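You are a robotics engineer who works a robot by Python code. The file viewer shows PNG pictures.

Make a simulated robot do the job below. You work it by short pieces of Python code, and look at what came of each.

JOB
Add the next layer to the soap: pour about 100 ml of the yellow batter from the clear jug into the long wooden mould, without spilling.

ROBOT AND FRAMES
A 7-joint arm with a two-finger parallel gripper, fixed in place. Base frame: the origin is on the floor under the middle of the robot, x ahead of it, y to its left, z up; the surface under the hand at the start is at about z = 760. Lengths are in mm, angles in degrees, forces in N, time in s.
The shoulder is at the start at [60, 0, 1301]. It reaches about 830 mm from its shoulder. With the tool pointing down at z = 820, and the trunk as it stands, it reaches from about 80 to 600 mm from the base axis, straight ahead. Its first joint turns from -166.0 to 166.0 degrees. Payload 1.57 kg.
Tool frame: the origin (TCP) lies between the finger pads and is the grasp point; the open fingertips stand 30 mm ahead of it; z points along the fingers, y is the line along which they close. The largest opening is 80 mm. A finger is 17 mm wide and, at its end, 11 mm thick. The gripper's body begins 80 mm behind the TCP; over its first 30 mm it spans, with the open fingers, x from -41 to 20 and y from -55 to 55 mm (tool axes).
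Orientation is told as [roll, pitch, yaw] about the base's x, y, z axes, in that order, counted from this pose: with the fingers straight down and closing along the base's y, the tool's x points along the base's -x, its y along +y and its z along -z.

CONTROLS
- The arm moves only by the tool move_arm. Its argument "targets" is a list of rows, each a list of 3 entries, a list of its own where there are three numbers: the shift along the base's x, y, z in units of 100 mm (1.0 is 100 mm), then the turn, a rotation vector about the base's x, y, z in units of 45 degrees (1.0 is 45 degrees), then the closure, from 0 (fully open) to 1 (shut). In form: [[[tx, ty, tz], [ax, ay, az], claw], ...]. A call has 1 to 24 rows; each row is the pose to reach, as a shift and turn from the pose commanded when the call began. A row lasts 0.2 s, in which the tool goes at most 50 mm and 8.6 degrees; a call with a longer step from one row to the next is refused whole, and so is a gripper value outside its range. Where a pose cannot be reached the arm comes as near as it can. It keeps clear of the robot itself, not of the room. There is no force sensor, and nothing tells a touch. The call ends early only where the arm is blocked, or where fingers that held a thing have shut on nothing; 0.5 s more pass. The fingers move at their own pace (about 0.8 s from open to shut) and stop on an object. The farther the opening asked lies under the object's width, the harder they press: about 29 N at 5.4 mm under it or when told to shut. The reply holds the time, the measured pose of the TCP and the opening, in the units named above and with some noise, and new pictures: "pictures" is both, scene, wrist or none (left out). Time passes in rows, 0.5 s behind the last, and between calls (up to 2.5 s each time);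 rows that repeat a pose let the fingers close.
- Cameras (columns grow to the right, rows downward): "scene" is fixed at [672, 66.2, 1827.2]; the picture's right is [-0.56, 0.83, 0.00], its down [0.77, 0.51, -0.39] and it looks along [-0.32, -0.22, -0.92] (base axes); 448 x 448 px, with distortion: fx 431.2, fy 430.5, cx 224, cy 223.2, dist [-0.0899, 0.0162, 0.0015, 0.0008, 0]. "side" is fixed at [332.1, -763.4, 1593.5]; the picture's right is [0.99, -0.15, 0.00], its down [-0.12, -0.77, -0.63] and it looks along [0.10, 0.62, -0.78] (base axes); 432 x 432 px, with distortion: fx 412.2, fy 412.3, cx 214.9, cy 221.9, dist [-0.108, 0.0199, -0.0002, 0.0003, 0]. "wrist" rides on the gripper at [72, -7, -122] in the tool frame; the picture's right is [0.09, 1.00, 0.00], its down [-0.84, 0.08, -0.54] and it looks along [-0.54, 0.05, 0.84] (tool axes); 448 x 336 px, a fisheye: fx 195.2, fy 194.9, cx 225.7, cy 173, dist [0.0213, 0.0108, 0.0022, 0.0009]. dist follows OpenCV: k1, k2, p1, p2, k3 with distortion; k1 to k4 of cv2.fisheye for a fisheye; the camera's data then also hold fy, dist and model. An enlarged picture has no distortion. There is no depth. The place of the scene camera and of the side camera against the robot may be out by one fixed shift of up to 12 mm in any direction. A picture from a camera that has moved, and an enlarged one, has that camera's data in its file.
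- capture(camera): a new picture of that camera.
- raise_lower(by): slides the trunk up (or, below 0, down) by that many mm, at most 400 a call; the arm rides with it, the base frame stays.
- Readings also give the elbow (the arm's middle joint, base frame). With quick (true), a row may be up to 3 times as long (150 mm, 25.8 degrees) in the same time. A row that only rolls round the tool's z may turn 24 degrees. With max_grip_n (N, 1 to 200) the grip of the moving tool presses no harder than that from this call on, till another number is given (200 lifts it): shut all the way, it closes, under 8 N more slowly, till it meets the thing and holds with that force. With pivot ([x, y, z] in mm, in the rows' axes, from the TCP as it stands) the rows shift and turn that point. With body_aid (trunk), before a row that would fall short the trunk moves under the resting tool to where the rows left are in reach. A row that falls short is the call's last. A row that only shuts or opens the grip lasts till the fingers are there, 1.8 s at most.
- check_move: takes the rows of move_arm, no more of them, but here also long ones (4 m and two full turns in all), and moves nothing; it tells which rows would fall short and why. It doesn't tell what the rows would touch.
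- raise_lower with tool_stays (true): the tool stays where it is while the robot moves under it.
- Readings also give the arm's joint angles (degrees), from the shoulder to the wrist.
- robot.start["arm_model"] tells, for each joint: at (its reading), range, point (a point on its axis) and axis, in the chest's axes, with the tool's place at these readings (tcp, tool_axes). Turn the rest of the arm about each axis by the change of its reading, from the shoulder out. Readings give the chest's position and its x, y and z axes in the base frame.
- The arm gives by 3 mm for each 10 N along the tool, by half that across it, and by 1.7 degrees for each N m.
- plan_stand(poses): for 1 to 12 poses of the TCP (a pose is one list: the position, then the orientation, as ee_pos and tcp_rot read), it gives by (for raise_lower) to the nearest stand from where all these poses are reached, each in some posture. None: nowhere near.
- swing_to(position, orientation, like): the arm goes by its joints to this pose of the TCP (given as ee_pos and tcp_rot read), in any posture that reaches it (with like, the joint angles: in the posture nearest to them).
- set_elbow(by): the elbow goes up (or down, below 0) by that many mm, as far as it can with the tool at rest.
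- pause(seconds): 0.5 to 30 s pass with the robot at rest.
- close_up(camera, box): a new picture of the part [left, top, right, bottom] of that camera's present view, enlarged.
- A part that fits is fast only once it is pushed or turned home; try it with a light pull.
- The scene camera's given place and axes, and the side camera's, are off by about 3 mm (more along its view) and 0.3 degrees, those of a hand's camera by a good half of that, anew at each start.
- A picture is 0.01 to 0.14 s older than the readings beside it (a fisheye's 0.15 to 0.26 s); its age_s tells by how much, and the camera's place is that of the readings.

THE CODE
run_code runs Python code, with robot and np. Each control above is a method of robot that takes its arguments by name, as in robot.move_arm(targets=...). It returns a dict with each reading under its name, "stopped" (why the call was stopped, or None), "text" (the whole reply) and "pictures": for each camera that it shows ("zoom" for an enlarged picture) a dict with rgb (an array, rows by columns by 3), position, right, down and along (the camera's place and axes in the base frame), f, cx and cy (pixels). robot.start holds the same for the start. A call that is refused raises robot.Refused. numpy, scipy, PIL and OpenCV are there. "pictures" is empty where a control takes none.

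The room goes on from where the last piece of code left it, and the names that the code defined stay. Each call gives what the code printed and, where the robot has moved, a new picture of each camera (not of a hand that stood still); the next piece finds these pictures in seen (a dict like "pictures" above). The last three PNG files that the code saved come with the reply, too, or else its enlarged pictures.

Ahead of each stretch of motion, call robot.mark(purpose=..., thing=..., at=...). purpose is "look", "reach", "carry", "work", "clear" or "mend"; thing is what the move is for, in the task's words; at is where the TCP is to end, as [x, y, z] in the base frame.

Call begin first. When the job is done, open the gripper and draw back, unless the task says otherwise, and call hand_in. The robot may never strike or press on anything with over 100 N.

Request:
begin()

```text
The code runs in /workdir/runs/start0.
clock: 0.0
ee_pos: [457.6, -190.8, 1174.9]
tcp_rot: [0.0, 0.1, 0.1]
grip_width: 79.8
joint angles: [-21.7, 94.4, 76.9, 94.6, 84.5, 102.7, 106.0]
elbow: [348.5, 82.5, 1327.7]
trunk travel left (down, up): [-676.0, 314.0]
chest position: [-0.9, 0.4, 1300.8]
chest axes: [[1.0, 0.0, 0.0], [0.0, 1.0, 0.0], [0.0, 0.0, 1.0]]
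at 0 s; pictures: scene, wrist, side
```

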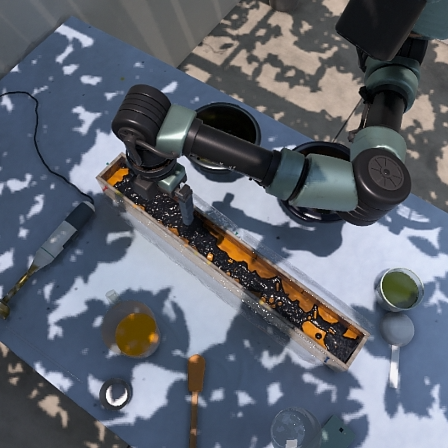

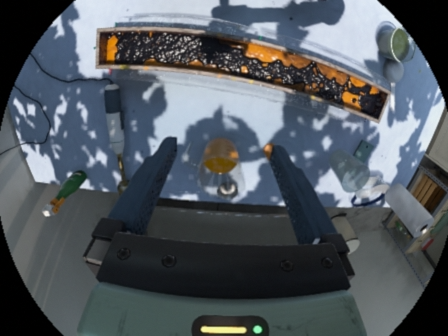

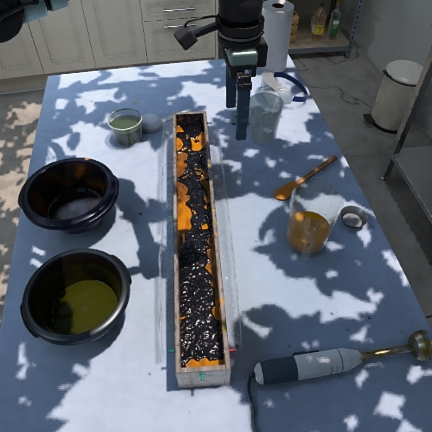

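```python
from PIL import Image
print(robot.start.keys())
print(robot.start['arm_model'])
for k,v in robot.start['pictures'].items():
    print(k,{a:b for a,b in v.items() if a!='rgb'})
Z={}
def cu(cam,box,name,scale=None):
    r=robot.close_up(camera=cam,box=box)
    p=r['pictures']['zoom']
    Z[name]=p
    im=Image.fromarray(p['rgb'])
    if scale: im=im.resize((int(im.width*scale),int(im.height*scale)),Image.LANCZOS)
    im.save(name+'.png')
    print(name,p['rgb'].shape,{a:b for a,b in p.items() if a!='rgb'})
    return p
cu('scene',[90,280,180,370],'sc_jug',2)
cu('side',[270,170,360,260],'sd_jug',2)
cu('wrist',[180,120,264,204],'wr_jug',2)
```

```text
dict_keys(['stopped', 'text', 'clock', 'ee_pos', 'tcp_rot', 'grip_width', 'joint angles', 'elbow', 'trunk travel left (down, up)', 'chest position', 'chest axes', 'pictures', 'arm_model'])
{'at': [-21.68, 94.37, 76.89, 94.62, 84.49, 102.68, 105.97], 'range': [[-164.0, 164.0], [-66.0, 124.0], [-147.0, 147.0], [2.0, 147.0], [-164.0, 164.0], [-115.0, 115.0], [-172.0, 172.0]], 'point': [[60.0, 0.0, 90.0], [60.0, 0.0, 0.0], [143.4, 33.2, 6.9], [348.4, 83.0, 29.7], [402.9, 1.8, 53.6], [457.5, -189.6, 98.3], [457.6, -189.6, 28.3]], 'axis': [[0.0, 0.0, -1.0], [0.3695, -0.9292, 0.0], [0.9265, 0.3684, 0.0762], [0.1527, -0.1833, -0.9711], [0.268, -0.9381, 0.2193], [0.9615, 0.2748, 0.0005], [0.0004, 0.0004, -1.0]], 'slides': [False, False, False, False, False, False, False], 'tcp': [457.6, -189.5, -126.7], 'tool_axes': [[-1.0, 0.0003, -0.0004], [0.0003, 1.0, 0.0004], [0.0004, 0.0004, -1.0]]}
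scene {'position': array([ 672. ,   66.2, 1827.2]), 'right': array([-0.5553,  0.8317,  0.    ]), 'down': array([ 0.7658,  0.5113, -0.3901]), 'along': array([-0.3244, -0.2166, -0.9208]), 'f': 431.2, 'cx': 224.0, 'cy': 223.2, 'fy': 430.5, 'dist': array([-0.0899,  0.0162,  0.0015,  0.0008,  0.    ]), 'model': 'radial', 'age_s': 0.08}
wrist {'position': array([ 386.4, -197. , 1295.8]), 'right': array([-9.190e-02,  9.958e-01,  7.000e-04]), 'down': array([0.8359, 0.0768, 0.5434]), 'along': array([ 0.5411,  0.0505, -0.8395]), 'f': 195.2, 'cx': 225.7, 'cy': 173.0, 'fy': 194.9, 'dist': array([0.0213, 0.0108, 0.0022, 0.0009]), 'model': 'fisheye', 'age_s': 0.22}
side {'position': array([ 332.1, -763.4, 1593.5]), 'right': array([ 0.9879, -0.1549,  0.    ]), 'down': array([-0.1201, -0.7664, -0.6311]), 'along': array([ 0.0977,  0.6235, -0.7757]), 'f': 412.2, 'cx': 214.9, 'cy': 221.9, 'fy': 412.3, 'dist': array([-0.108 ,  0.0199, -0.0002,  0.0003,  0.    ]), 'model': 'radial', 'age_s': 0.11}
sc_jug (448, 448, 3) {'position': array([ 672. ,   66.2, 1827.2]), 'right': array([-0.5553,  0.8317,  0.    ]), 'down': array([ 0.7658,  0.5113, -0.3901]), 'along': array([-0.3244, -0.2166, -0.9208]), 'f': 2083.6, 'cx': 660.6, 'cy': -275.5, 'age_s': 0.08}
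sd_jug (432, 432, 3) {'position': array([ 332.1, -763.4, 1593.5]), 'right': array([ 0.9879, -0.1549,  0.    ]), 'down': array([-0.1201, -0.7664, -0.6311]), 'along': array([ 0.0977,  0.6235, -0.7757]), 'f': 1935.2, 'cx': -259.4, 'cy': 248.8, 'age_s': 0.11}
wr_jug (448, 448, 3) {'position': array([ 386.4, -197. , 1295.8]), 'right': array([-9.190e-02,  9.958e-01,  7.000e-04]), 'down': array([0.8359, 0.0768, 0.5434]), 'along': array([ 0.5411,  0.0505, -0.8395]), 'f': 1001.3, 'cx': 244.0, 'cy': 283.9, 'age_s': 0.22}
at 0 s; pictures: sc_jug.png, sd_jug.png, wr_jug.png
```

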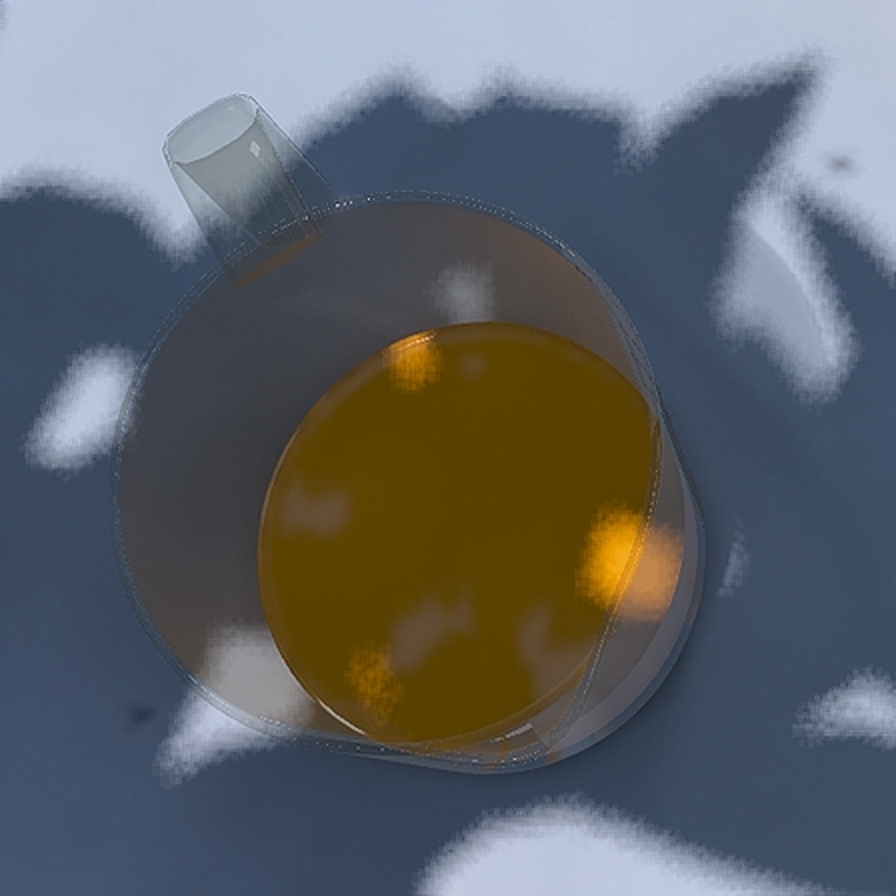

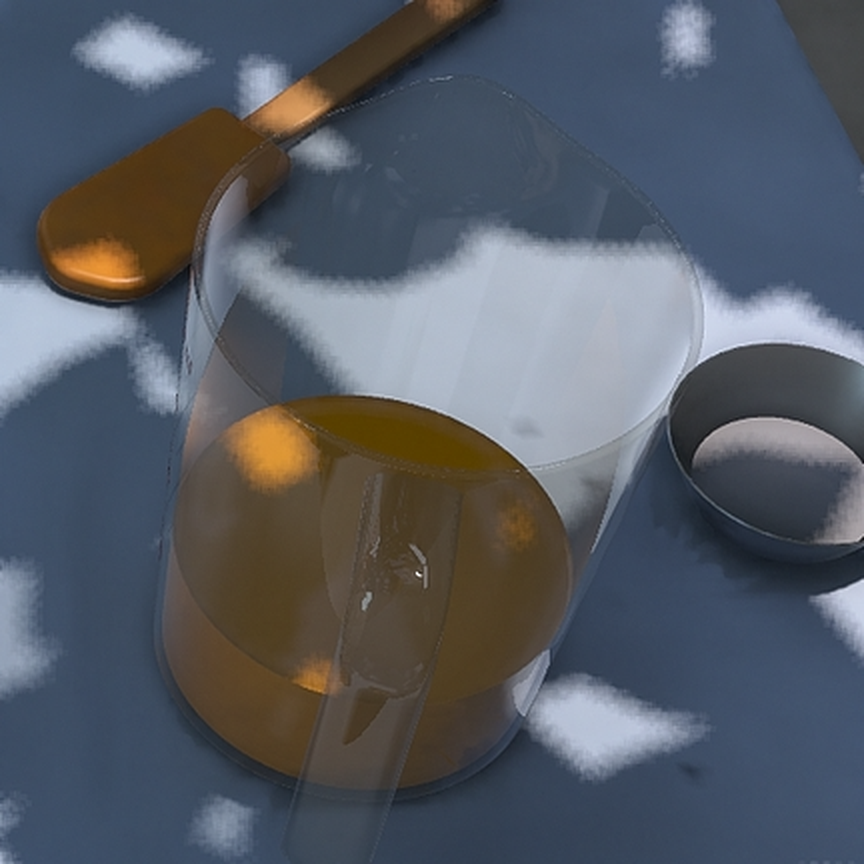

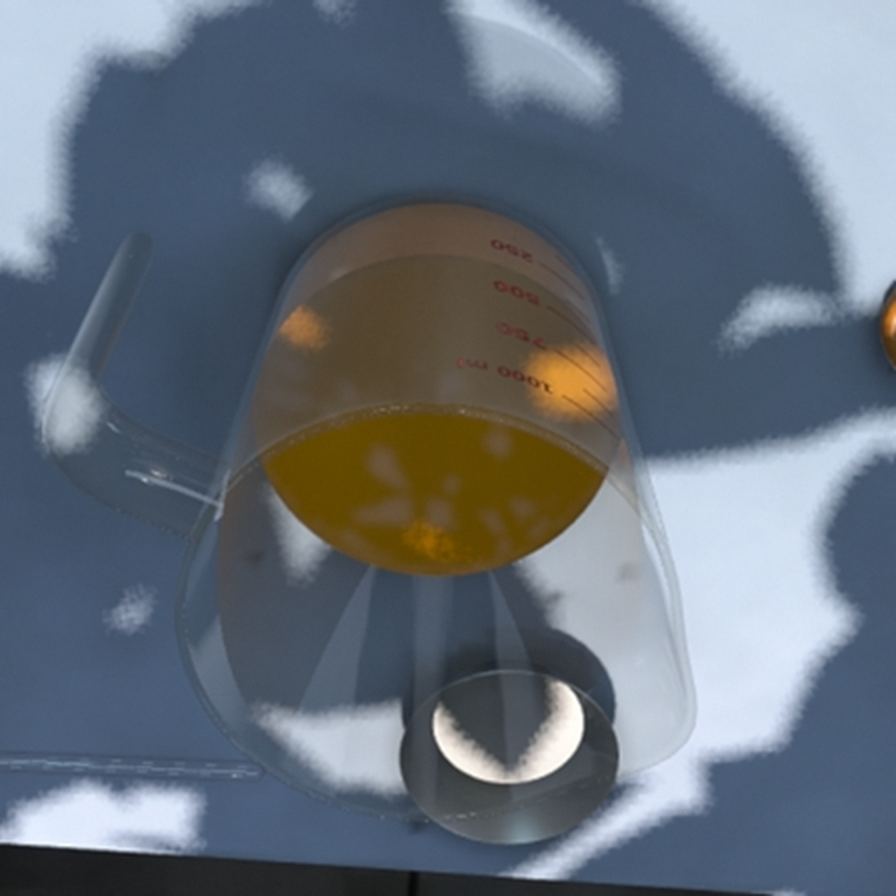

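```python
cu('side',[265,170,365,280],'sd_jug2',2)
cu('wrist',[208,132,248,172],'wr_scale',2)
cu('wrist',[178,136,218,176],'wr_handle',2)
```

```text
sd_jug2 (432, 432, 3) {'position': array([ 332.1, -763.4, 1593.5]), 'right': array([ 0.9879, -0.1549,  0.    ]), 'down': array([-0.1201, -0.7664, -0.6311]), 'along': array([ 0.0977,  0.6235, -0.7757]), 'f': 1593.3, 'cx': -175.9, 'cy': 203.6, 'age_s': 0.11}
wr_scale (448, 448, 3) {'position': array([ 386.4, -197. , 1295.8]), 'right': array([-9.190e-02,  9.958e-01,  7.000e-04]), 'down': array([0.8359, 0.0768, 0.5434]), 'along': array([ 0.5411,  0.0505, -0.8395]), 'f': 1671.3, 'cx': 203.6, 'cy': 407.3, 'age_s': 0.22}
wr_handle (448, 448, 3) {'position': array([ 386.4, -197. , 1295.8]), 'right': array([-9.190e-02,  9.958e-01,  7.000e-04]), 'down': array([0.8359, 0.0768, 0.5434]), 'along': array([ 0.5411,  0.0505, -0.8395]), 'f': 1671.3, 'cx': 467.6, 'cy': 374.2, 'age_s': 0.22}
at 0 s; pictures: sd_jug2.png, wr_scale.png, wr_handle.png
```

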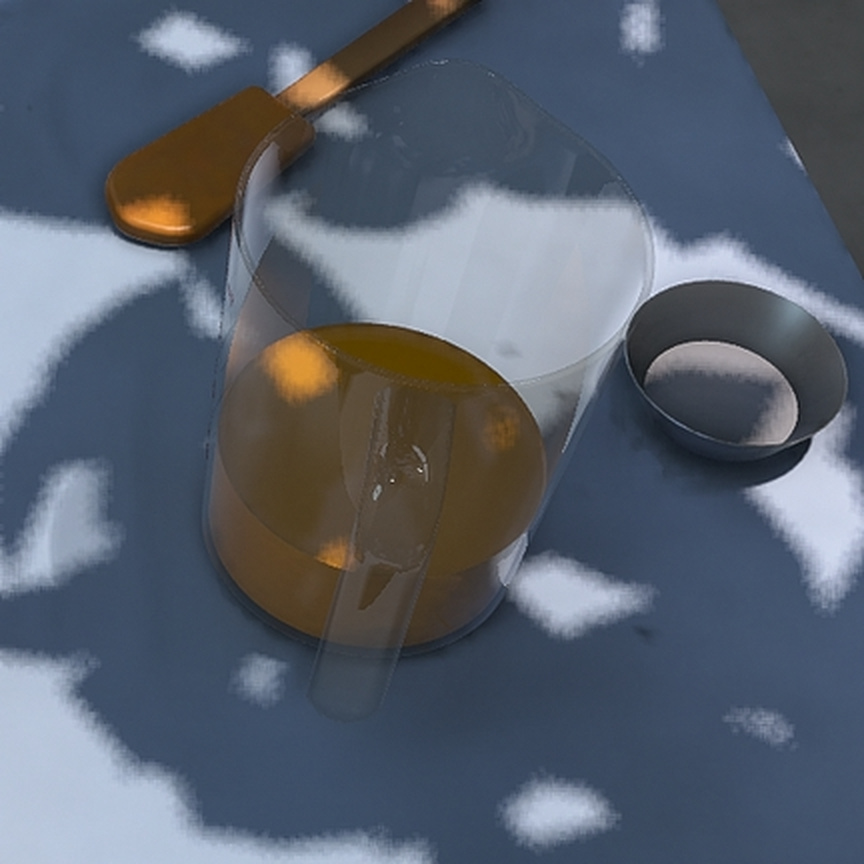

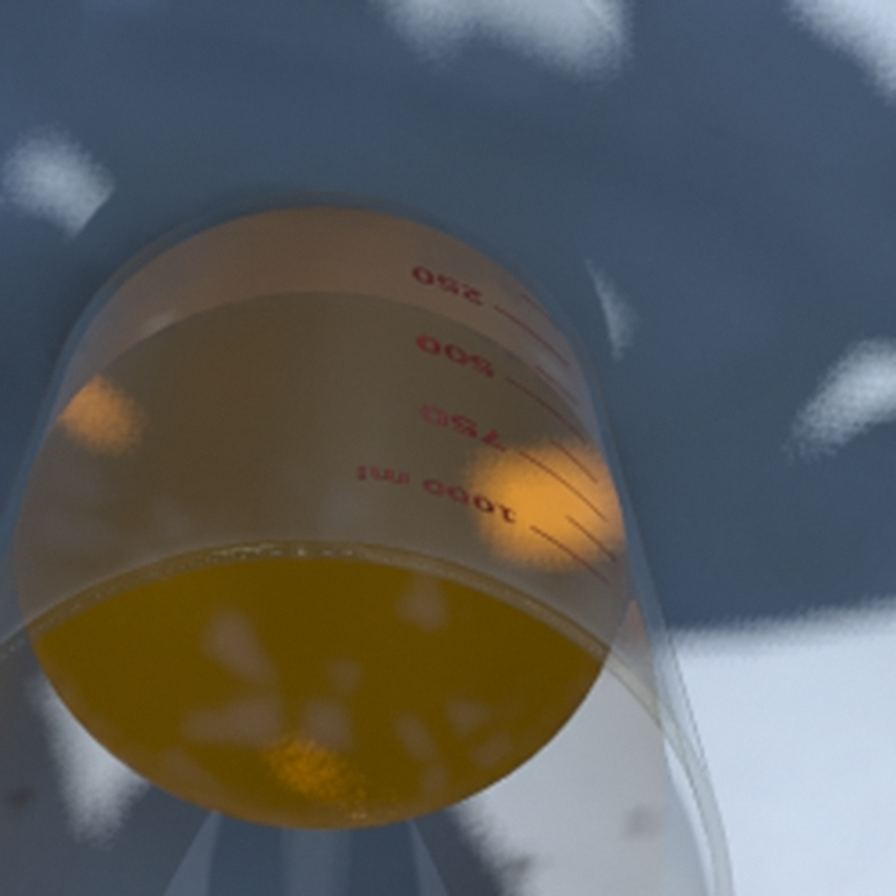

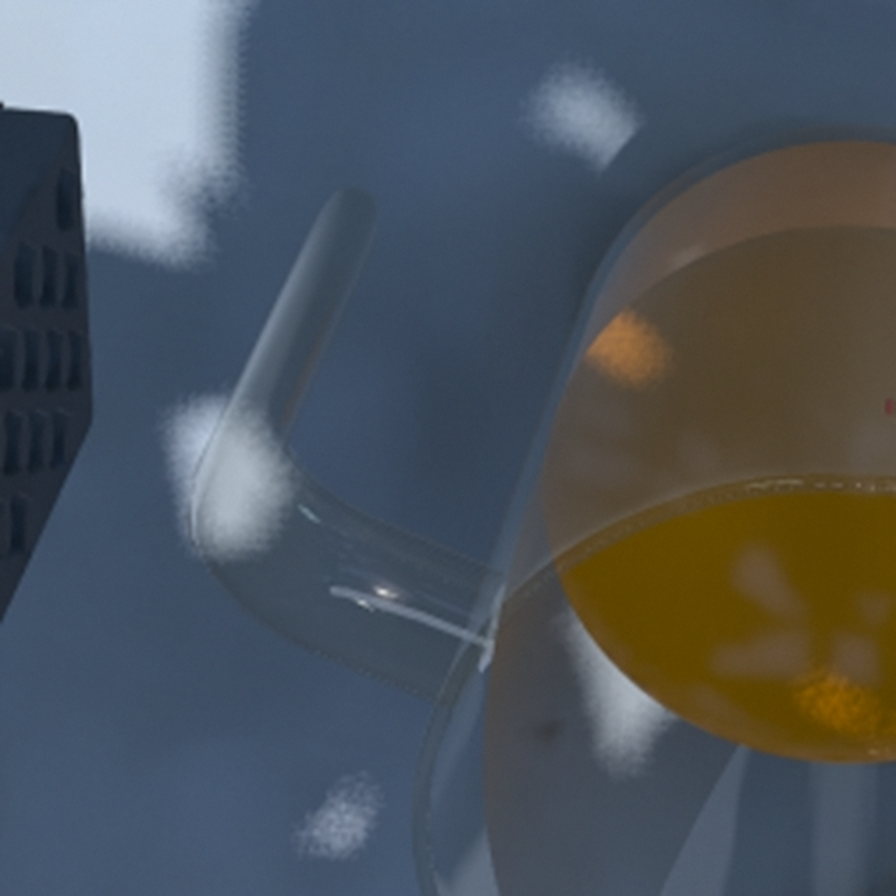

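```python
cu('scene',[80,130,230,280],'sc_m1',2)
cu('scene',[240,240,390,390],'sc_m2',2)
cu('side',[60,100,360,400],'sd_m',2)
```

```text
sc_m1 (448, 448, 3) {'position': array([ 672. ,   66.2, 1827.2]), 'right': array([-0.5553,  0.8317,  0.    ]), 'down': array([ 0.7658,  0.5113, -0.3901]), 'along': array([-0.3244, -0.2166, -0.9208]), 'f': 1267.4, 'cx': 430.1, 'cy': 278.9, 'age_s': 0.08}
sc_m2 (448, 448, 3) {'position': array([ 672. ,   66.2, 1827.2]), 'right': array([-0.5553,  0.8317,  0.    ]), 'down': array([ 0.7658,  0.5113, -0.3901]), 'along': array([-0.3244, -0.2166, -0.9208]), 'f': 1252.0, 'cx': -46.3, 'cy': -49.0, 'age_s': 0.08}
sd_m (432, 432, 3) {'position': array([ 332.1, -763.4, 1593.5]), 'right': array([ 0.9879, -0.1549,  0.    ]), 'down': array([-0.1201, -0.7664, -0.6311]), 'along': array([ 0.0977,  0.6235, -0.7757]), 'f': 572.9, 'cx': 223.3, 'cy': 174.4, 'age_s': 0.11}
at 0 s; pictures: sc_m1.png, sc_m2.png, sd_m.png
```

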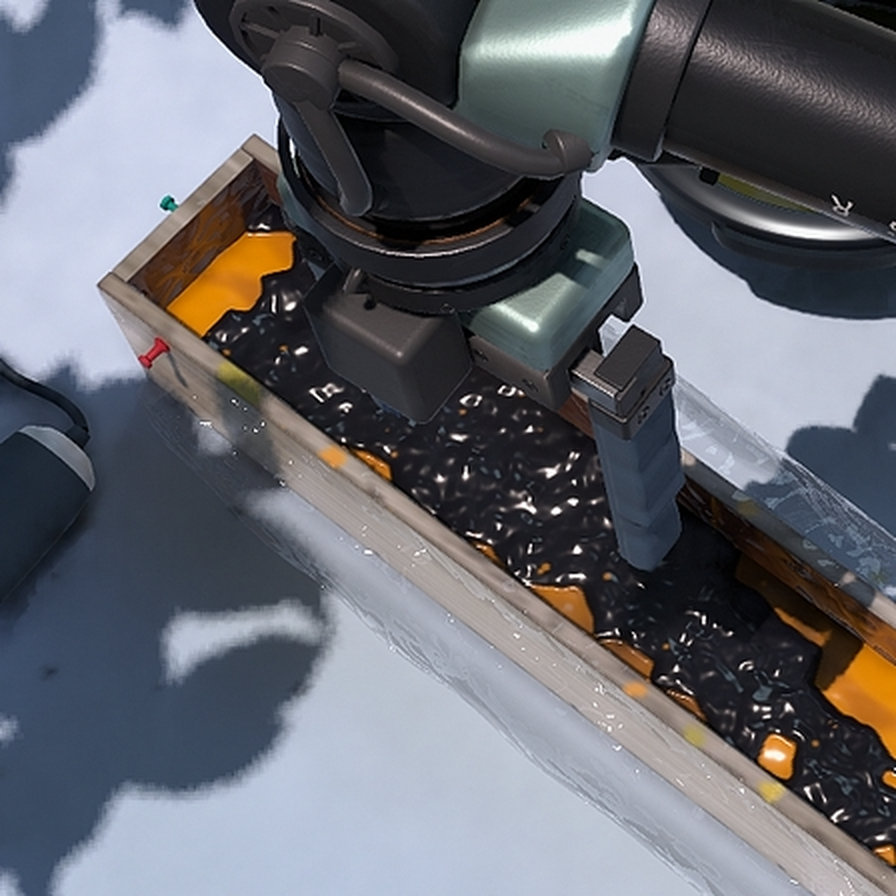

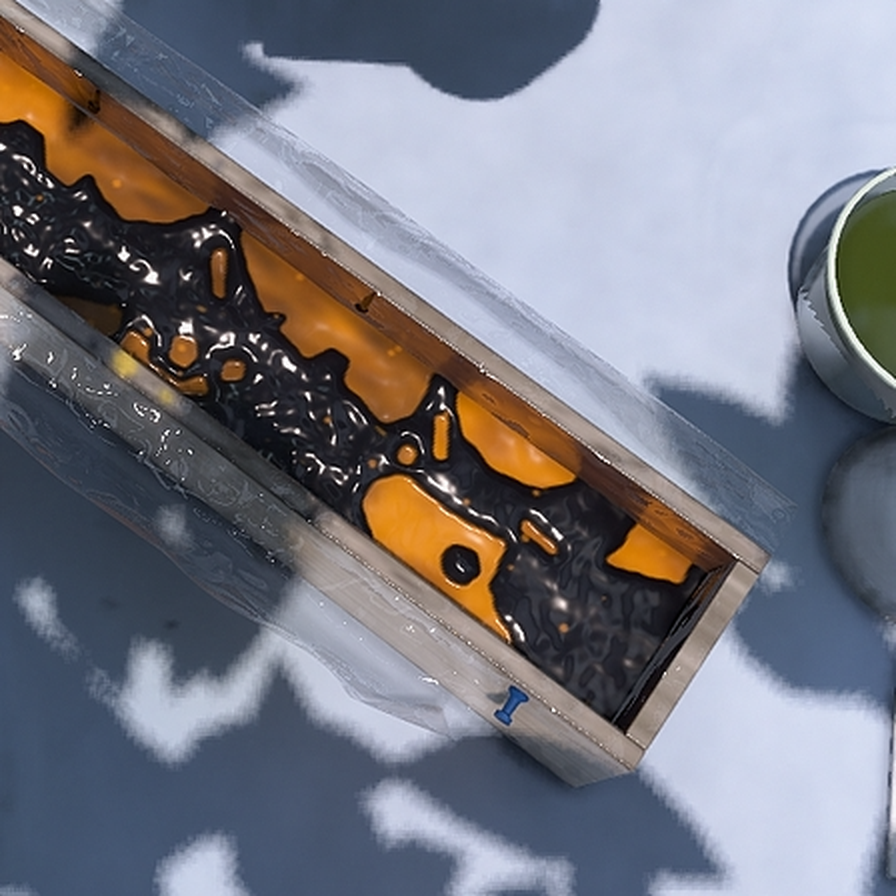

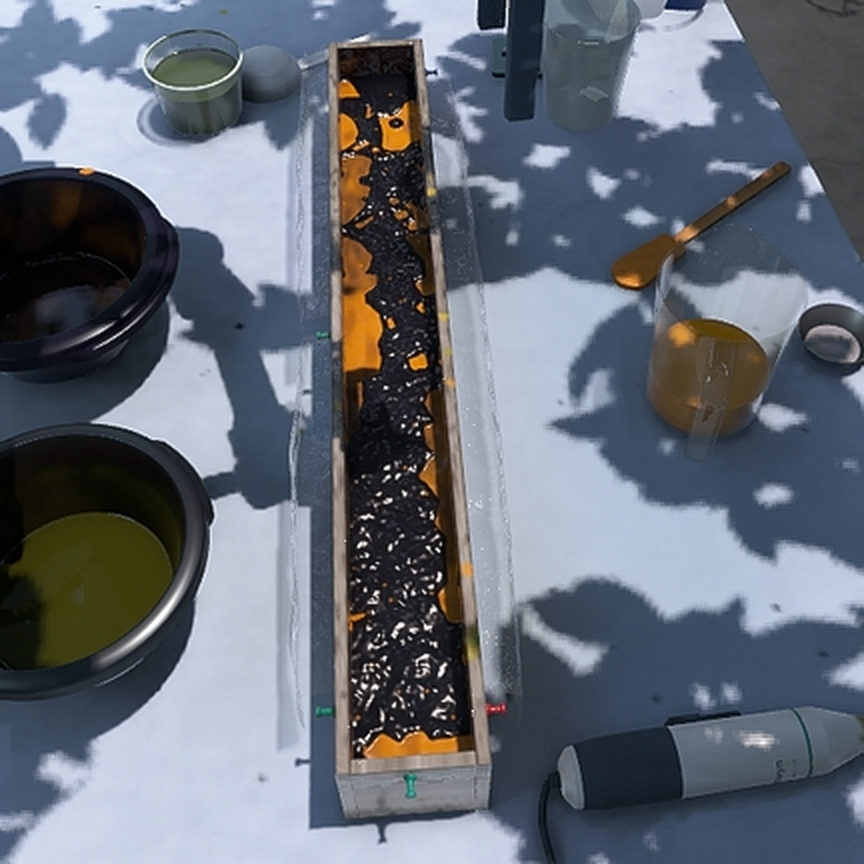

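```python
cu('wrist',[80,10,160,90],'wr_m1',2)
cu('wrist',[330,60,410,140],'wr_m2',2)
cu('side',[165,330,240,405],'sd_m1',2)
```

```text
wr_m1 (448, 448, 3) {'position': array([ 386.4, -197. , 1295.8]), 'right': array([-9.190e-02,  9.958e-01,  7.000e-04]), 'down': array([0.8359, 0.0768, 0.5434]), 'along': array([ 0.5411,  0.0505, -0.8395]), 'f': 493.9, 'cx': 618.7, 'cy': 679.6, 'age_s': 0.22}
wr_m2 (448, 448, 3) {'position': array([ 386.4, -197. , 1295.8]), 'right': array([-9.190e-02,  9.958e-01,  7.000e-04]), 'down': array([0.8359, 0.0768, 0.5434]), 'along': array([ 0.5411,  0.0505, -0.8395]), 'f': 477.5, 'cx': -283.3, 'cy': 493.1, 'age_s': 0.22}
sd_m1 (432, 432, 3) {'position': array([ 332.1, -763.4, 1593.5]), 'right': array([ 0.9879, -0.1549,  0.    ]), 'down': array([-0.1201, -0.7664, -0.6311]), 'along': array([ 0.0977,  0.6235, -0.7757]), 'f': 2267.4, 'cx': 286.0, 'cy': -599.1, 'age_s': 0.11}
at 0 s; pictures: wr_m1.png, wr_m2.png, sd_m1.png
```

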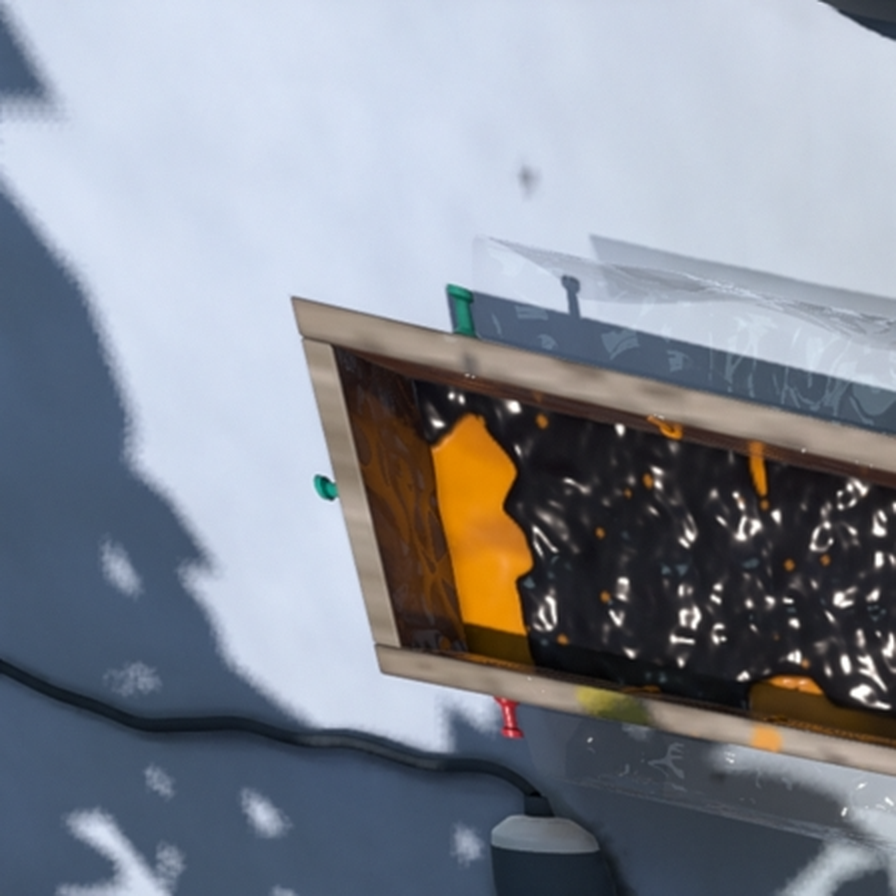

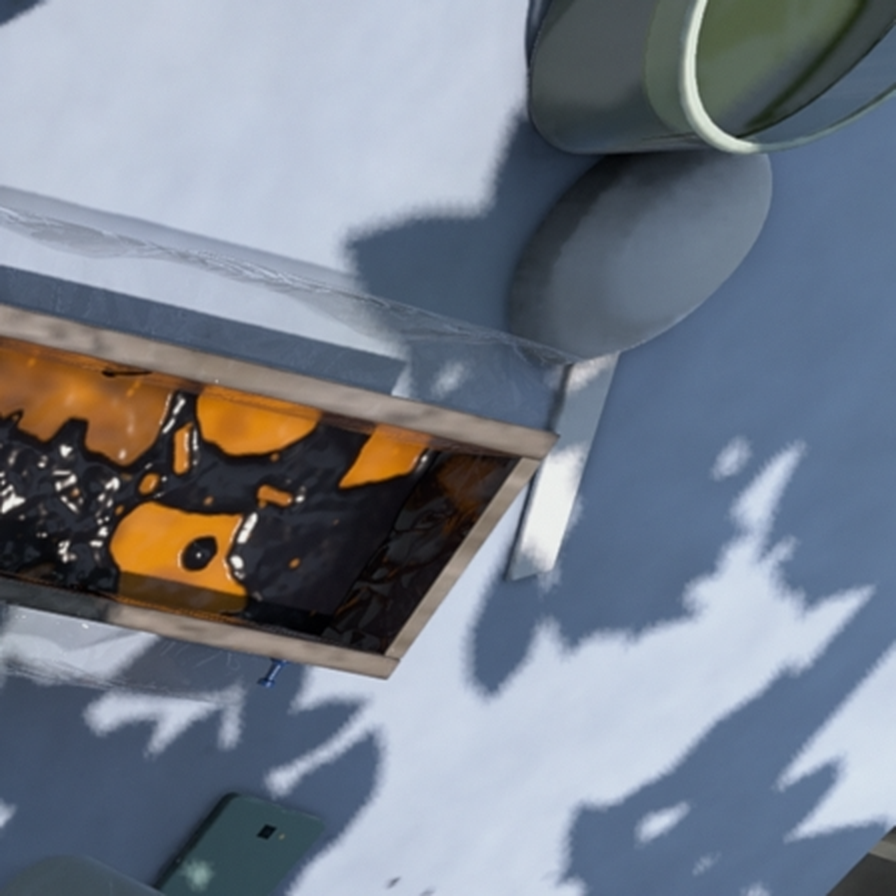

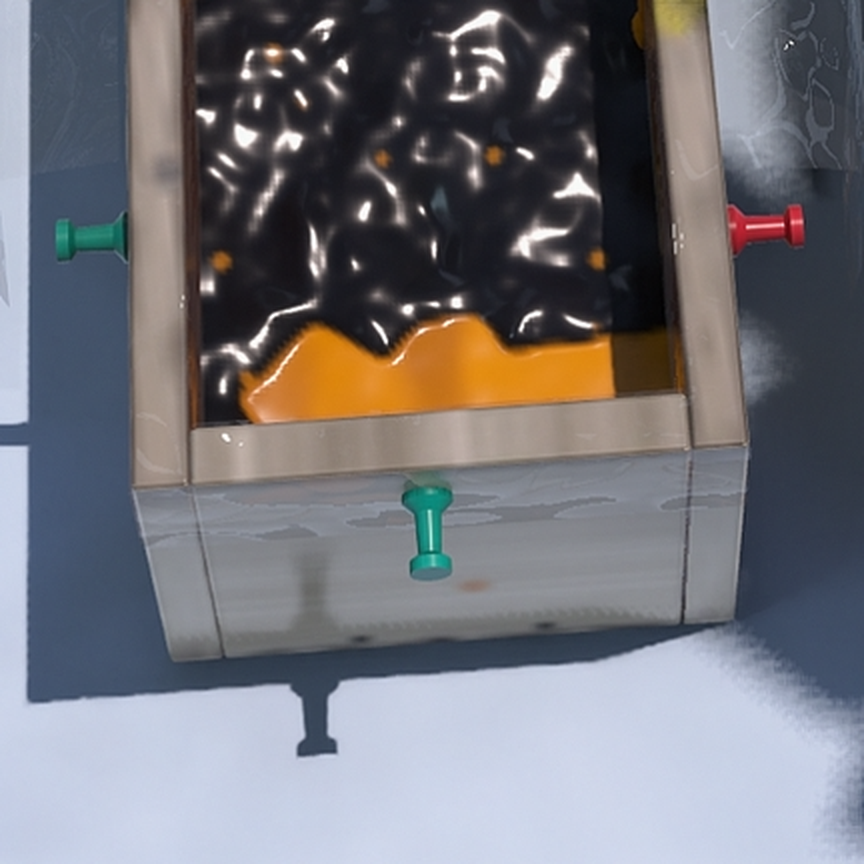

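```python
cu('side',[155,85,230,160],'sd_m2',2)
cu('side',[200,60,290,150],'sd_f',2)
cu('scene',[85,140,160,215],'sc_m1b',2)
```

```text
sd_m2 (432, 432, 3) {'position': array([ 332.1, -763.4, 1593.5]), 'right': array([ 0.9879, -0.1549,  0.    ]), 'down': array([-0.1201, -0.7664, -0.6311]), 'along': array([ 0.0977,  0.6235, -0.7757]), 'f': 2318.7, 'cx': 343.8, 'cy': 780.8, 'age_s': 0.11}
sd_f (432, 432, 3) {'position': array([ 332.1, -763.4, 1593.5]), 'right': array([ 0.9879, -0.1549,  0.    ]), 'down': array([-0.1201, -0.7664, -0.6311]), 'along': array([ 0.0977,  0.6235, -0.7757]), 'f': 1913.4, 'cx': 73.2, 'cy': 766.6, 'age_s': 0.11}
sc_m1b (448, 448, 3) {'position': array([ 672. ,   66.2, 1827.2]), 'right': array([-0.5553,  0.8317,  0.    ]), 'down': array([ 0.7658,  0.5113, -0.3901]), 'along': array([-0.3244, -0.2166, -0.9208]), 'f': 2512.3, 'cx': 821.6, 'cy': 494.5, 'age_s': 0.08}
at 0 s; pictures: sd_m2.png, sd_f.png, sc_m1b.png
```

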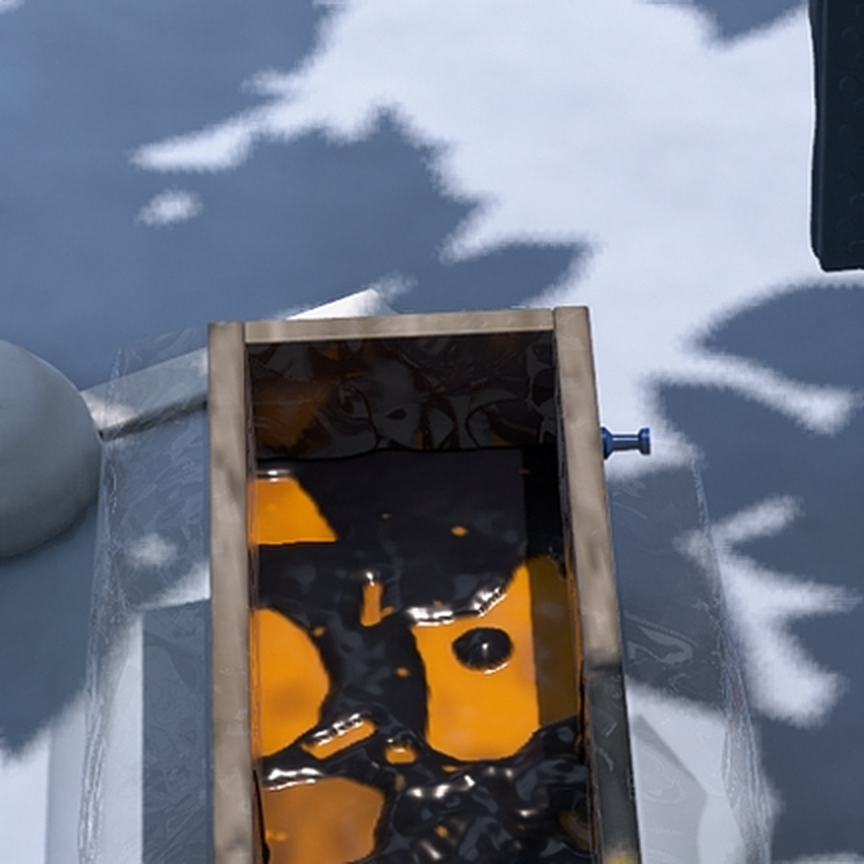

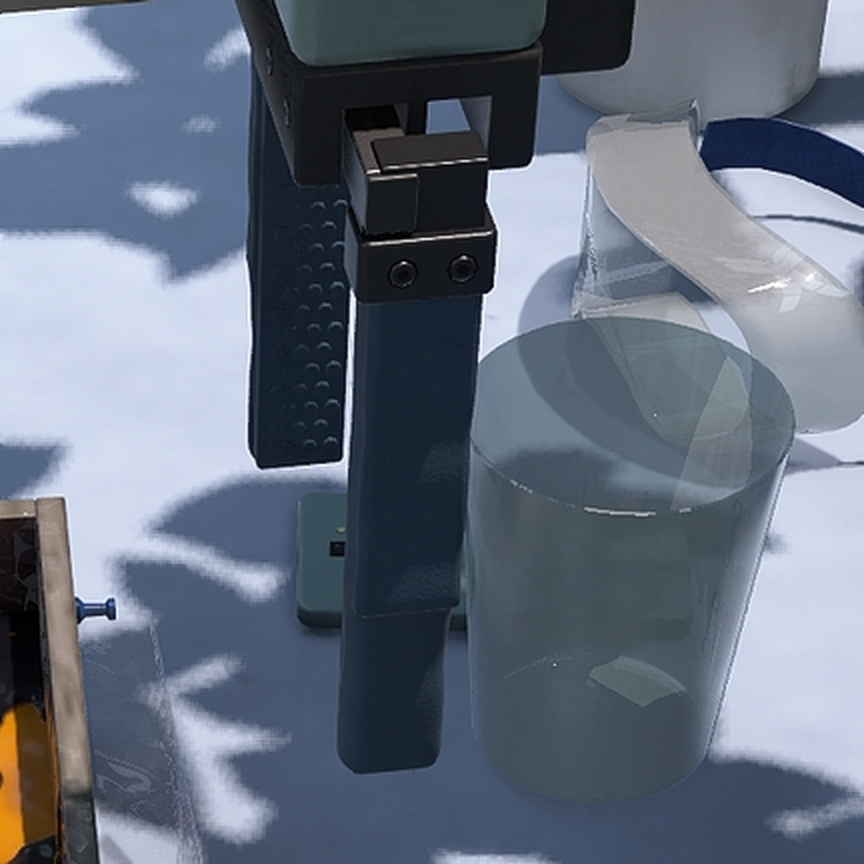

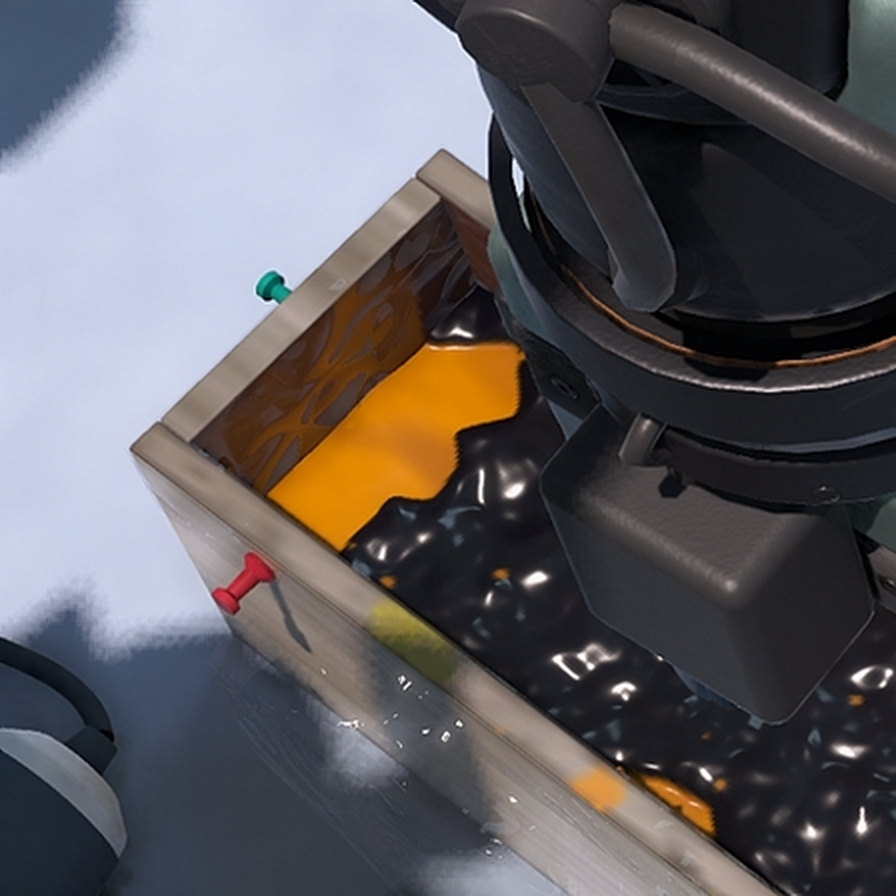

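```python
from scipy.spatial.transform import Rotation as Rot
from scipy.optimize import least_squares
import cv2
def camname(n): return {'sc':'scene','sd':'side','wr':'wrist'}[n[:2]]
CORR={'scene':np.zeros(6),'side':np.zeros(6),'wrist':np.zeros(6)}
def cam(n,corr=None):
    p=Z[n]; c=(corr or CORR)[camname(n)]
    R=np.array([p['right'],p['down'],p['along']]).T
    U,_,Vt=np.linalg.svd(R); R=U@Vt
    if camname(n)=='wrist':
        o=np.array(p['position'])+R@c[:3]
    else:
        o=np.array(p['position'])+c[:3]
    R=R@Rot.from_rotvec(np.radians(c[3:])).as_matrix()
    return o,R,p['f'],p['cx'],p['cy']
def ray(n,u,v,s=2,corr=None):
    o,R,f,cx,cy=cam(n,corr)
    d=R@np.array([(u/s-cx)/f,(v/s-cy)/f,1]); return o,d/np.linalg.norm(d)
def proj(n,P,s=2,corr=None):
    o,R,f,cx,cy=cam(n,corr)
    q=(np.atleast_2d(P)-o)@R
    return np.squeeze(np.stack([(q[:,0]/q[:,2]*f+cx)*s,(q[:,1]/q[:,2]*f+cy)*s],1))
def tri(obs,corr=None):
    A=np.zeros((3,3));b=np.zeros(3);rs=[]
    for n,u,v in obs:
        o,d=ray(n,u,v,corr=corr);M=np.eye(3)-np.outer(d,d);A+=M;b+=M@o;rs.append((o,M))
    P=np.linalg.solve(A,b)
    return P,[M@(P-o) for o,M in rs]
def onz(n,u,v,z,s=2):
    o,d=ray(n,u,v,s); return o+d*(z-o[2])/d[2]
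pts={
'A(-x,-y)':[('sc_m1b',442,149),('sd_m1',133,489),('wr_m1',291,296)],
'B(+x,-y)':[('sc_m1b',130,449),('sd_m1',749,445),('wr_m1',381,673)],
'C(-x,+y)':[('sc_m2',771,556),('sd_m2',208,323),('wr_m2',559,435)],
'D(+x,+y)':[('sc_m2',634,769),('sd_m2',588,307),('wr_m2',387,679)],
'red':[('sc_m1b',224,602),('sd_m1',799,225),('wr_m1',512,734)],
'green':[('sc_m1b',269,286),('sd_m1',431,568),('wr_m1',322,486)],
'blue':[('sc_m2',503,718),('sd_m2',647,441),('wr_m2',266,683)],
'dot':[('sc_m2',460,565),('sd_m2',483,649),('wr_m2',199,553)],
'dot2':[('sc_m2',564,628),('sd_m2',459,531),('wr_m2',295,563)],
}
np.set_printoptions(precision=1,suppress=True)
for k,o in pts.items():
    P,r=tri(o); P2,r2=tri(o[:2]); print(k,P,[np.round(x,1) for x in r],P2,np.linalg.norm(r2[0]))
print(proj('sd_f',[[457.6-8.5,-190.8-51,1144.9],[457.6+8.5,-190.8-51,1144.9],[457.6-8.5,-190.8+40,1144.9],[457.6+8.5,-190.8+40,1144.9]]))
print(proj('sc_m1',[[457.6+8.5,-190.8+40,1144.9],[457.6+8.5,-190.8+51,1144.9],[457.6-8.5,-190.8+51,1144.9]]))
```

```text
A(-x,-y) [ 303.2 -504.9  850.6] [array([-3.6,  1.1,  0.7]), array([ 2.4, -1.1, -0.5]), array([ 1.3,  0. , -0.3])] [ 303.8 -504.8  850.5] 3.2577506575358783
B(+x,-y) [ 402.5 -513.3  850.5] [array([-3.3,  0.8,  0.4]), array([ 1.8, -1.1, -0.2]), array([ 1.5,  0.3, -0.2])] [ 403.3 -513.1  850.4] 2.727586521922884
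C(-x,+y) [367.8 260.8 852.5] [array([-2.8,  0.2,  0.9]), array([ 2.1, -2.1, -2.8]), array([0.7, 1.9, 1.9])] [368.5 261.  855.1] 3.1623793003623497
D(+x,+y) [466.4 252.6 852.8] [array([-2.1,  0.1,  0.5]), array([ 1.3, -1.9, -2.4]), array([0.8, 1.8, 2. ])] [467.  252.6 855.5] 2.2267174745169274
red [ 418.3 -475.5  843. ] [array([-3.3,  0.9,  0.4]), array([ 1.8, -1.2, -0.3]), array([ 1.5,  0.3, -0.1])] [ 419.1 -475.3  843. ] 2.778244291071272
green [ 349.1 -521.3  839.6] [array([-3.7,  0.8,  0.7]), array([ 2.1, -1.2, -0.3]), array([ 1.6,  0.3, -0.4])] [ 349.9 -521.   839.1] 3.1306162317383657
blue [475.1 205.2 844.5] [array([-2.7,  0.3,  0.6]), array([ 1.5, -2. , -2.3]), array([1.2, 1.7, 1.7])] [475.9 205.4 846.9] 2.613263910323341
dot [426.9 167.9 813. ] [array([-3.1,  0.2,  0.8]), array([ 1.9, -2. , -2.1]), array([1.2, 1.7, 1.4])] [427.7 168.3 814.9] 2.9728143314574877
dot2 [426.4 213.  815.5] [array([-2.8,  0.2,  0.7]), array([ 1.9, -1.9, -2.2]), array([0.9, 1.7, 1.5])] [427.1 213.3 817.6] 2.82825148230106
[[341.  802.8]
 [434.2 793.1]
 [253.4 498.7]
 [339.6 490.5]]
[[634.3 549.3]
 [664.9 568.6]
 [698.5 524.2]]
at 0 s; pictures: none, as the robot has not moved
```

```python
pts['Bbot']=[('sd_m1',735,620),('sc_m1b',232,627)]
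known=[('sd_f',345,772,[457.6-8.5,-190.8-51,1144.9]),('sd_f',438,763,[457.6+8.5,-190.8-51,1144.9]),
('sd_f',256,469,[457.6-8.5,-190.8+40,1144.9]),('sd_f',343,461,[457.6+8.5,-190.8+40,1144.9]),
('sc_m1',619,553,[457.6+8.5,-190.8+40,1144.9]),('sc_m1',650,572,[457.6+8.5,-190.8+51,1144.9]),('sc_m1',682,527,[457.6-8.5,-190.8+51,1144.9])]
keys=[k for k in pts if k!='Bbot']
def unpack(x):
    sh=x[:3]
    c={'scene':x[3:9].copy(),'side':x[9:15].copy(),'wrist':x[15:21].copy()}
    c['scene'][:3]+=sh;c['side'][:3]+=sh
    return c
def res(x):
    c=unpack(x);r=[x[:3]/6,x[3:6]/3,x[6:9]/.3,x[9:12]/3,x[12:15]/.3,x[15:18]/1.7,x[18:21]/.2]
    for i,k in enumerate(keys):
        P=x[21+3*i:24+3*i]
        for n,u,v in pts[k]: r.append((proj(n,P,corr=c)-[u,v])/1.5)
    for n,u,v,P in known: r.append((proj(n,P,corr=c)-[u,v])/6)
    zs=x[21:33].reshape(4,3)[:,2]; r.append((zs-zs.mean())/0.3)
    return np.concatenate(r)
x0=np.concatenate([np.zeros(21)]+[tri(pts[k])[0] for k in keys])
s=least_squares(res,x0)
np.set_printoptions(precision=2,suppress=True)
print(s.cost,s.x[:3],unpack(s.x)); print(s.fun)
CORR=unpack(s.x)
for k in pts: print(k,tri(pts[k])[0])
print(onz('sd_m1',735,620,760),onz('sd_m1',172,661,760),onz('sc_m2',575,786,760))
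```

```text
4.301283822002315 [-0.78  1.94 -4.17] {'scene': array([-1.02,  3.29, -2.63,  0.22,  0.05,  0.1 ]), 'side': array([-0.73,  1.07, -6.76, -0.04,  0.05, -0.03]), 'wrist': array([ 0.12, -0.87,  0.6 ,  0.05,  0.12,  0.05])}
[-0.13  0.32 -0.7  -0.08  0.45  0.51  0.74  0.16  0.34  0.02 -0.29 -0.86
 -0.14  0.17 -0.09  0.07 -0.51  0.35  0.23  0.58  0.23  0.18  0.11  0.12
  0.03 -0.18 -0.06 -0.28  0.39 -0.17 -0.03 -0.06 -0.32  0.17 -0.6   0.63
  0.15  0.45  0.01 -0.71  0.77 -0.63 -0.09 -0.01 -0.17 -0.06  0.15  0.06
 -0.04 -0.09 -0.32  0.09 -0.68 -0.02  0.07  0.46  0.55  0.05  0.04 -0.14
 -0.1  -0.25  0.08  0.37 -0.27  0.09  0.03 -0.19  0.21  0.1  -0.    0.06
 -0.12 -0.23 -0.19 -0.04  0.3   0.12  0.2   0.01  0.03  0.    0.    0.21
 -0.    0.16  0.04  0.44  0.12  0.01  0.07 -0.16  0.09]
A(-x,-y) [ 300.94 -504.82  848.18]
B(+x,-y) [ 400.21 -513.2   848.28]
C(-x,+y) [366.   262.82 847.84]
D(+x,+y) [464.8  254.24 848.39]
red [ 415.99 -475.5   840.5 ]
green [ 346.87 -521.12  837.3 ]
blue [473.51 206.79 839.96]
dot [425.11 169.53 808.13]
dot2 [424.65 214.75 810.8 ]
Bbot [ 399.93 -513.66  761.26]
[ 400.48 -513.46  760.  ] [ 301.23 -505.03  760.  ] [464.54 254.4  760.  ]
at 0 s; pictures: none, as the robot has not moved
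```

```python
def circfit(obs,x0,fix=None):
    def r(x):
        out=[]
        for n,l in obs.items():
            for u,v in l:
                P=onz(n,u,v,x[2]); out.append(np.hypot(*(P[:2]-x[:2]))-x[3])
        return np.array(out)
    s=least_squares(r,x0,loss='soft_l1'); return s.x,s.fun
liq={'sc_jug':[(258,560),(290,440),(370,358),(480,322),(580,347),(650,408),(685,520),(400,745),(310,690)],
'sd_jug':[(174,530),(200,455),(280,405),(360,395),(440,410),(520,463),(572,570),(240,655),(420,705),(520,672)],
'wr_scale':[(320,290),(200,309),(440,310),(100,375),(15,550),(35,640),(100,742),(200,808),(320,828),(450,803),(560,722),(608,650)]}
print(circfit(liq,[650,-160,795,52]))
rim={'sc_jug':[(110,500),(127,400),(168,318),(230,253),(330,204),(410,191),(500,206),(580,254),(628,325),(200,695),(140,622)],
'sd_jug':[(191,270),(215,345),(280,412),(360,453),(450,473),(540,470),(620,443),(675,398),(703,320),(680,235)],
'wr_jug':[(415,403),(330,418),(260,455),(200,525),(176,610),(205,710),(280,786),(520,422),(600,466)]}
print(circfit(rim,[650,-160,900,60]))
bot={'sc_jug':[(706,540),(690,640),(620,730),(500,773),(690,460)],
'sd_jug':[(154,630),(175,705),(250,775),(400,800),(470,778),(520,735)],
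'wr_scale':[(320,192),(200,210),(110,270),(440,212),(540,285)]}
print(circfit(bot,[650,-160,760,52]))
print(tri([('sc_jug',530,763),('sd_jug',460,74),('wr_jug',690,745)]))
print('handle end',tri([('sd_jug2',345,712),('wr_handle',352,195)]))
```

```text
(array([ 655.36, -185.19,  803.57,   50.93]), array([ 0.25,  0.19, -0.12,  0.04, -0.71, -0.36, -0.07, -0.77, -0.41,
       -0.27, -0.12, -0.14,  0.49,  1.38,  0.29,  0.07,  1.09,  0.06,
        0.38,  0.17,  0.35,  0.65, -0.52, -0.06, -0.86, -0.2 ,  0.54,
       -0.01, -0.14, -0.69, -0.03]))
(array([ 655.22, -184.86,  904.69,   59.96]), array([-0.09, -0.28,  0.09,  0.26, -0.32, -0.09,  0.03, -0.01, -1.27,
        0.23,  0.21,  0.6 ,  1.12,  0.91,  0.37, -0.13, -0.4 , -0.43,
       -0.21, -0.14,  0.35,  0.4 ,  0.41,  0.07, -0.57, -0.34, -0.16,
        0.91, -0.57, -0.89]))
(array([ 655.57, -185.45,  760.82,   50.9 ]), array([-0.41,  0.41,  0.5 , -0.29,  0.56, -0.59,  0.18,  0.82, -0.54,
       -0.36,  0.3 , -0.62,  0.34,  0.16,  0.07, -0.52]))
(array([ 684.04, -118.73,  904.44]), [array([-3.39,  1.75, -0.42]), array([ 3.5 , -1.25,  0.61]), array([-0.12, -0.51, -0.19])])
handle end (array([ 618.04, -269.94,  786.17]), [array([-3.  , -0.34, -1.3 ]), array([3.  , 0.34, 1.3 ])])
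at 0 s; pictures: none, as the robot has not moved
```

```python
JC=np.array([655.35,-185.1,760.6])
def oncone(n,u,v,r0=50.9,r1=60,H=144,far=False,s=2):
    o,d=ray(n,u,v,s); o=o-JC; k=(r1-r0)/H
    a=d[0]**2+d[1]**2-(k*d[2])**2; b=2*(o[0]*d[0]+o[1]*d[1]-k*d[2]*(r0+k*o[2])); c=o[0]**2+o[1]**2-(r0+k*o[2])**2
    t=(-b+(1 if far else -1)*np.sqrt(b*b-4*a*c))/(2*a); P=o+t*d
    return np.array([P[2],np.degrees(np.arctan2(P[1],P[0]))])
for nm,uv in [('250',(495,307)),('500',(505,378)),('750',(517,450)),('1000',(529,525)),('liq',(320,290)),('liq2',(499,337)),('liqbot',(320,207)),('bot',(320,192)),('rim',(320,541))]:
    print(nm,oncone('wr_scale',*uv),oncone('wr_scale',*uv,r0=50.5,r1=59))
for z in (880,890):
    for uv in [(163,148),(248,95),(222,262),(333,198),(200,108)]:
        P=onz('sc_jug',*uv,z)-JC; print(z,uv,P,np.hypot(*P[:2]),np.degrees(np.arctan2(P[1],P[0])))
cu('scene',[98,282,138,322],'sc_handle',2)
cu('side',[285,210,345,270],'sd_handle',2)
cu('scene',[120,325,165,370],'sc_spout',2)
```

```text
250 [ 35.34 152.57] [ 33.52 152.04]
500 [ 65.63 152.91] [ 63.54 152.28]
750 [ 93.04 152.84] [ 90.73 152.12]
1000 [119.12 152.87] [116.65 152.07]
liq [  49.56 -175.56] [  47.99 -175.53]
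liq2 [ 48.57 152.77] [ 46.63 152.2 ]
liqbot [  10.25 -174.73] [   9.   -174.69]
bot [   2.58 -174.56] [   1.41 -174.52]
rim [ 143.54 -177.27] [ 141.45 -177.26]
880 (163, 148) [-28.04 -94.34 119.4 ] 98.41777569032814 -106.55317940863755
880 (248, 95) [-48.53 -85.99 119.4 ] 98.73891813120869 -119.43613332408789
880 (222, 262) [-15.14 -66.18 119.4 ] 67.89262577915017 -102.8876256618914
880 (333, 198) [-40.62 -54.44 119.4 ] 67.92038420148909 -126.72850184074501
880 (200, 108) [-40.01 -93.27 119.4 ] 101.48799232603658 -113.21809772096921
890 (163, 148) [-27.58 -90.64 129.4 ] 94.74708172401597 -106.92165036539664
890 (248, 95) [-47.85 -82.39 129.4 ] 95.27225446723911 -120.14610795159622
890 (222, 262) [-14.82 -62.79 129.4 ] 64.51106245507856 -103.27831208373323
890 (333, 198) [-40.02 -51.17 129.4 ] 64.95901225448577 -128.03335850848552
890 (200, 108) [-39.42 -89.59 129.4 ] 97.87556836267906 -113.7511232342641
sc_handle (448, 448, 3) {'position': array([ 672. ,   66.2, 1827.2]), 'right': array([-0.56,  0.83,  0.  ]), 'down': array([ 0.77,  0.51, -0.39]), 'along': array([-0.32, -0.22, -0.92]), 'f': 4702.2, 'cx': 1391.2, 'cy': -644.7, 'age_s': 0.08}
sd_handle (432, 432, 3) {'position': array([ 332.1, -763.4, 1593.5]), 'right': array([ 0.99, -0.15,  0.  ]), 'down': array([-0.12, -0.77, -0.63]), 'along': array([ 0.1 ,  0.62, -0.78]), 'f': 2900.0, 'cx': -494.5, 'cy': 86.8, 'age_s': 0.11}
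sc_spout (448, 448, 3) {'position': array([ 672. ,   66.2, 1827.2]), 'right': array([-0.56,  0.83,  0.  ]), 'down': array([ 0.77,  0.51, -0.39]), 'along': array([-0.32, -0.22, -0.92]), 'f': 4144.4, 'cx': 1016.9, 'cy': -986.0, 'age_s': 0.08}
at 0 s; pictures: sc_handle.png, sd_handle.png, sc_spout.png
```

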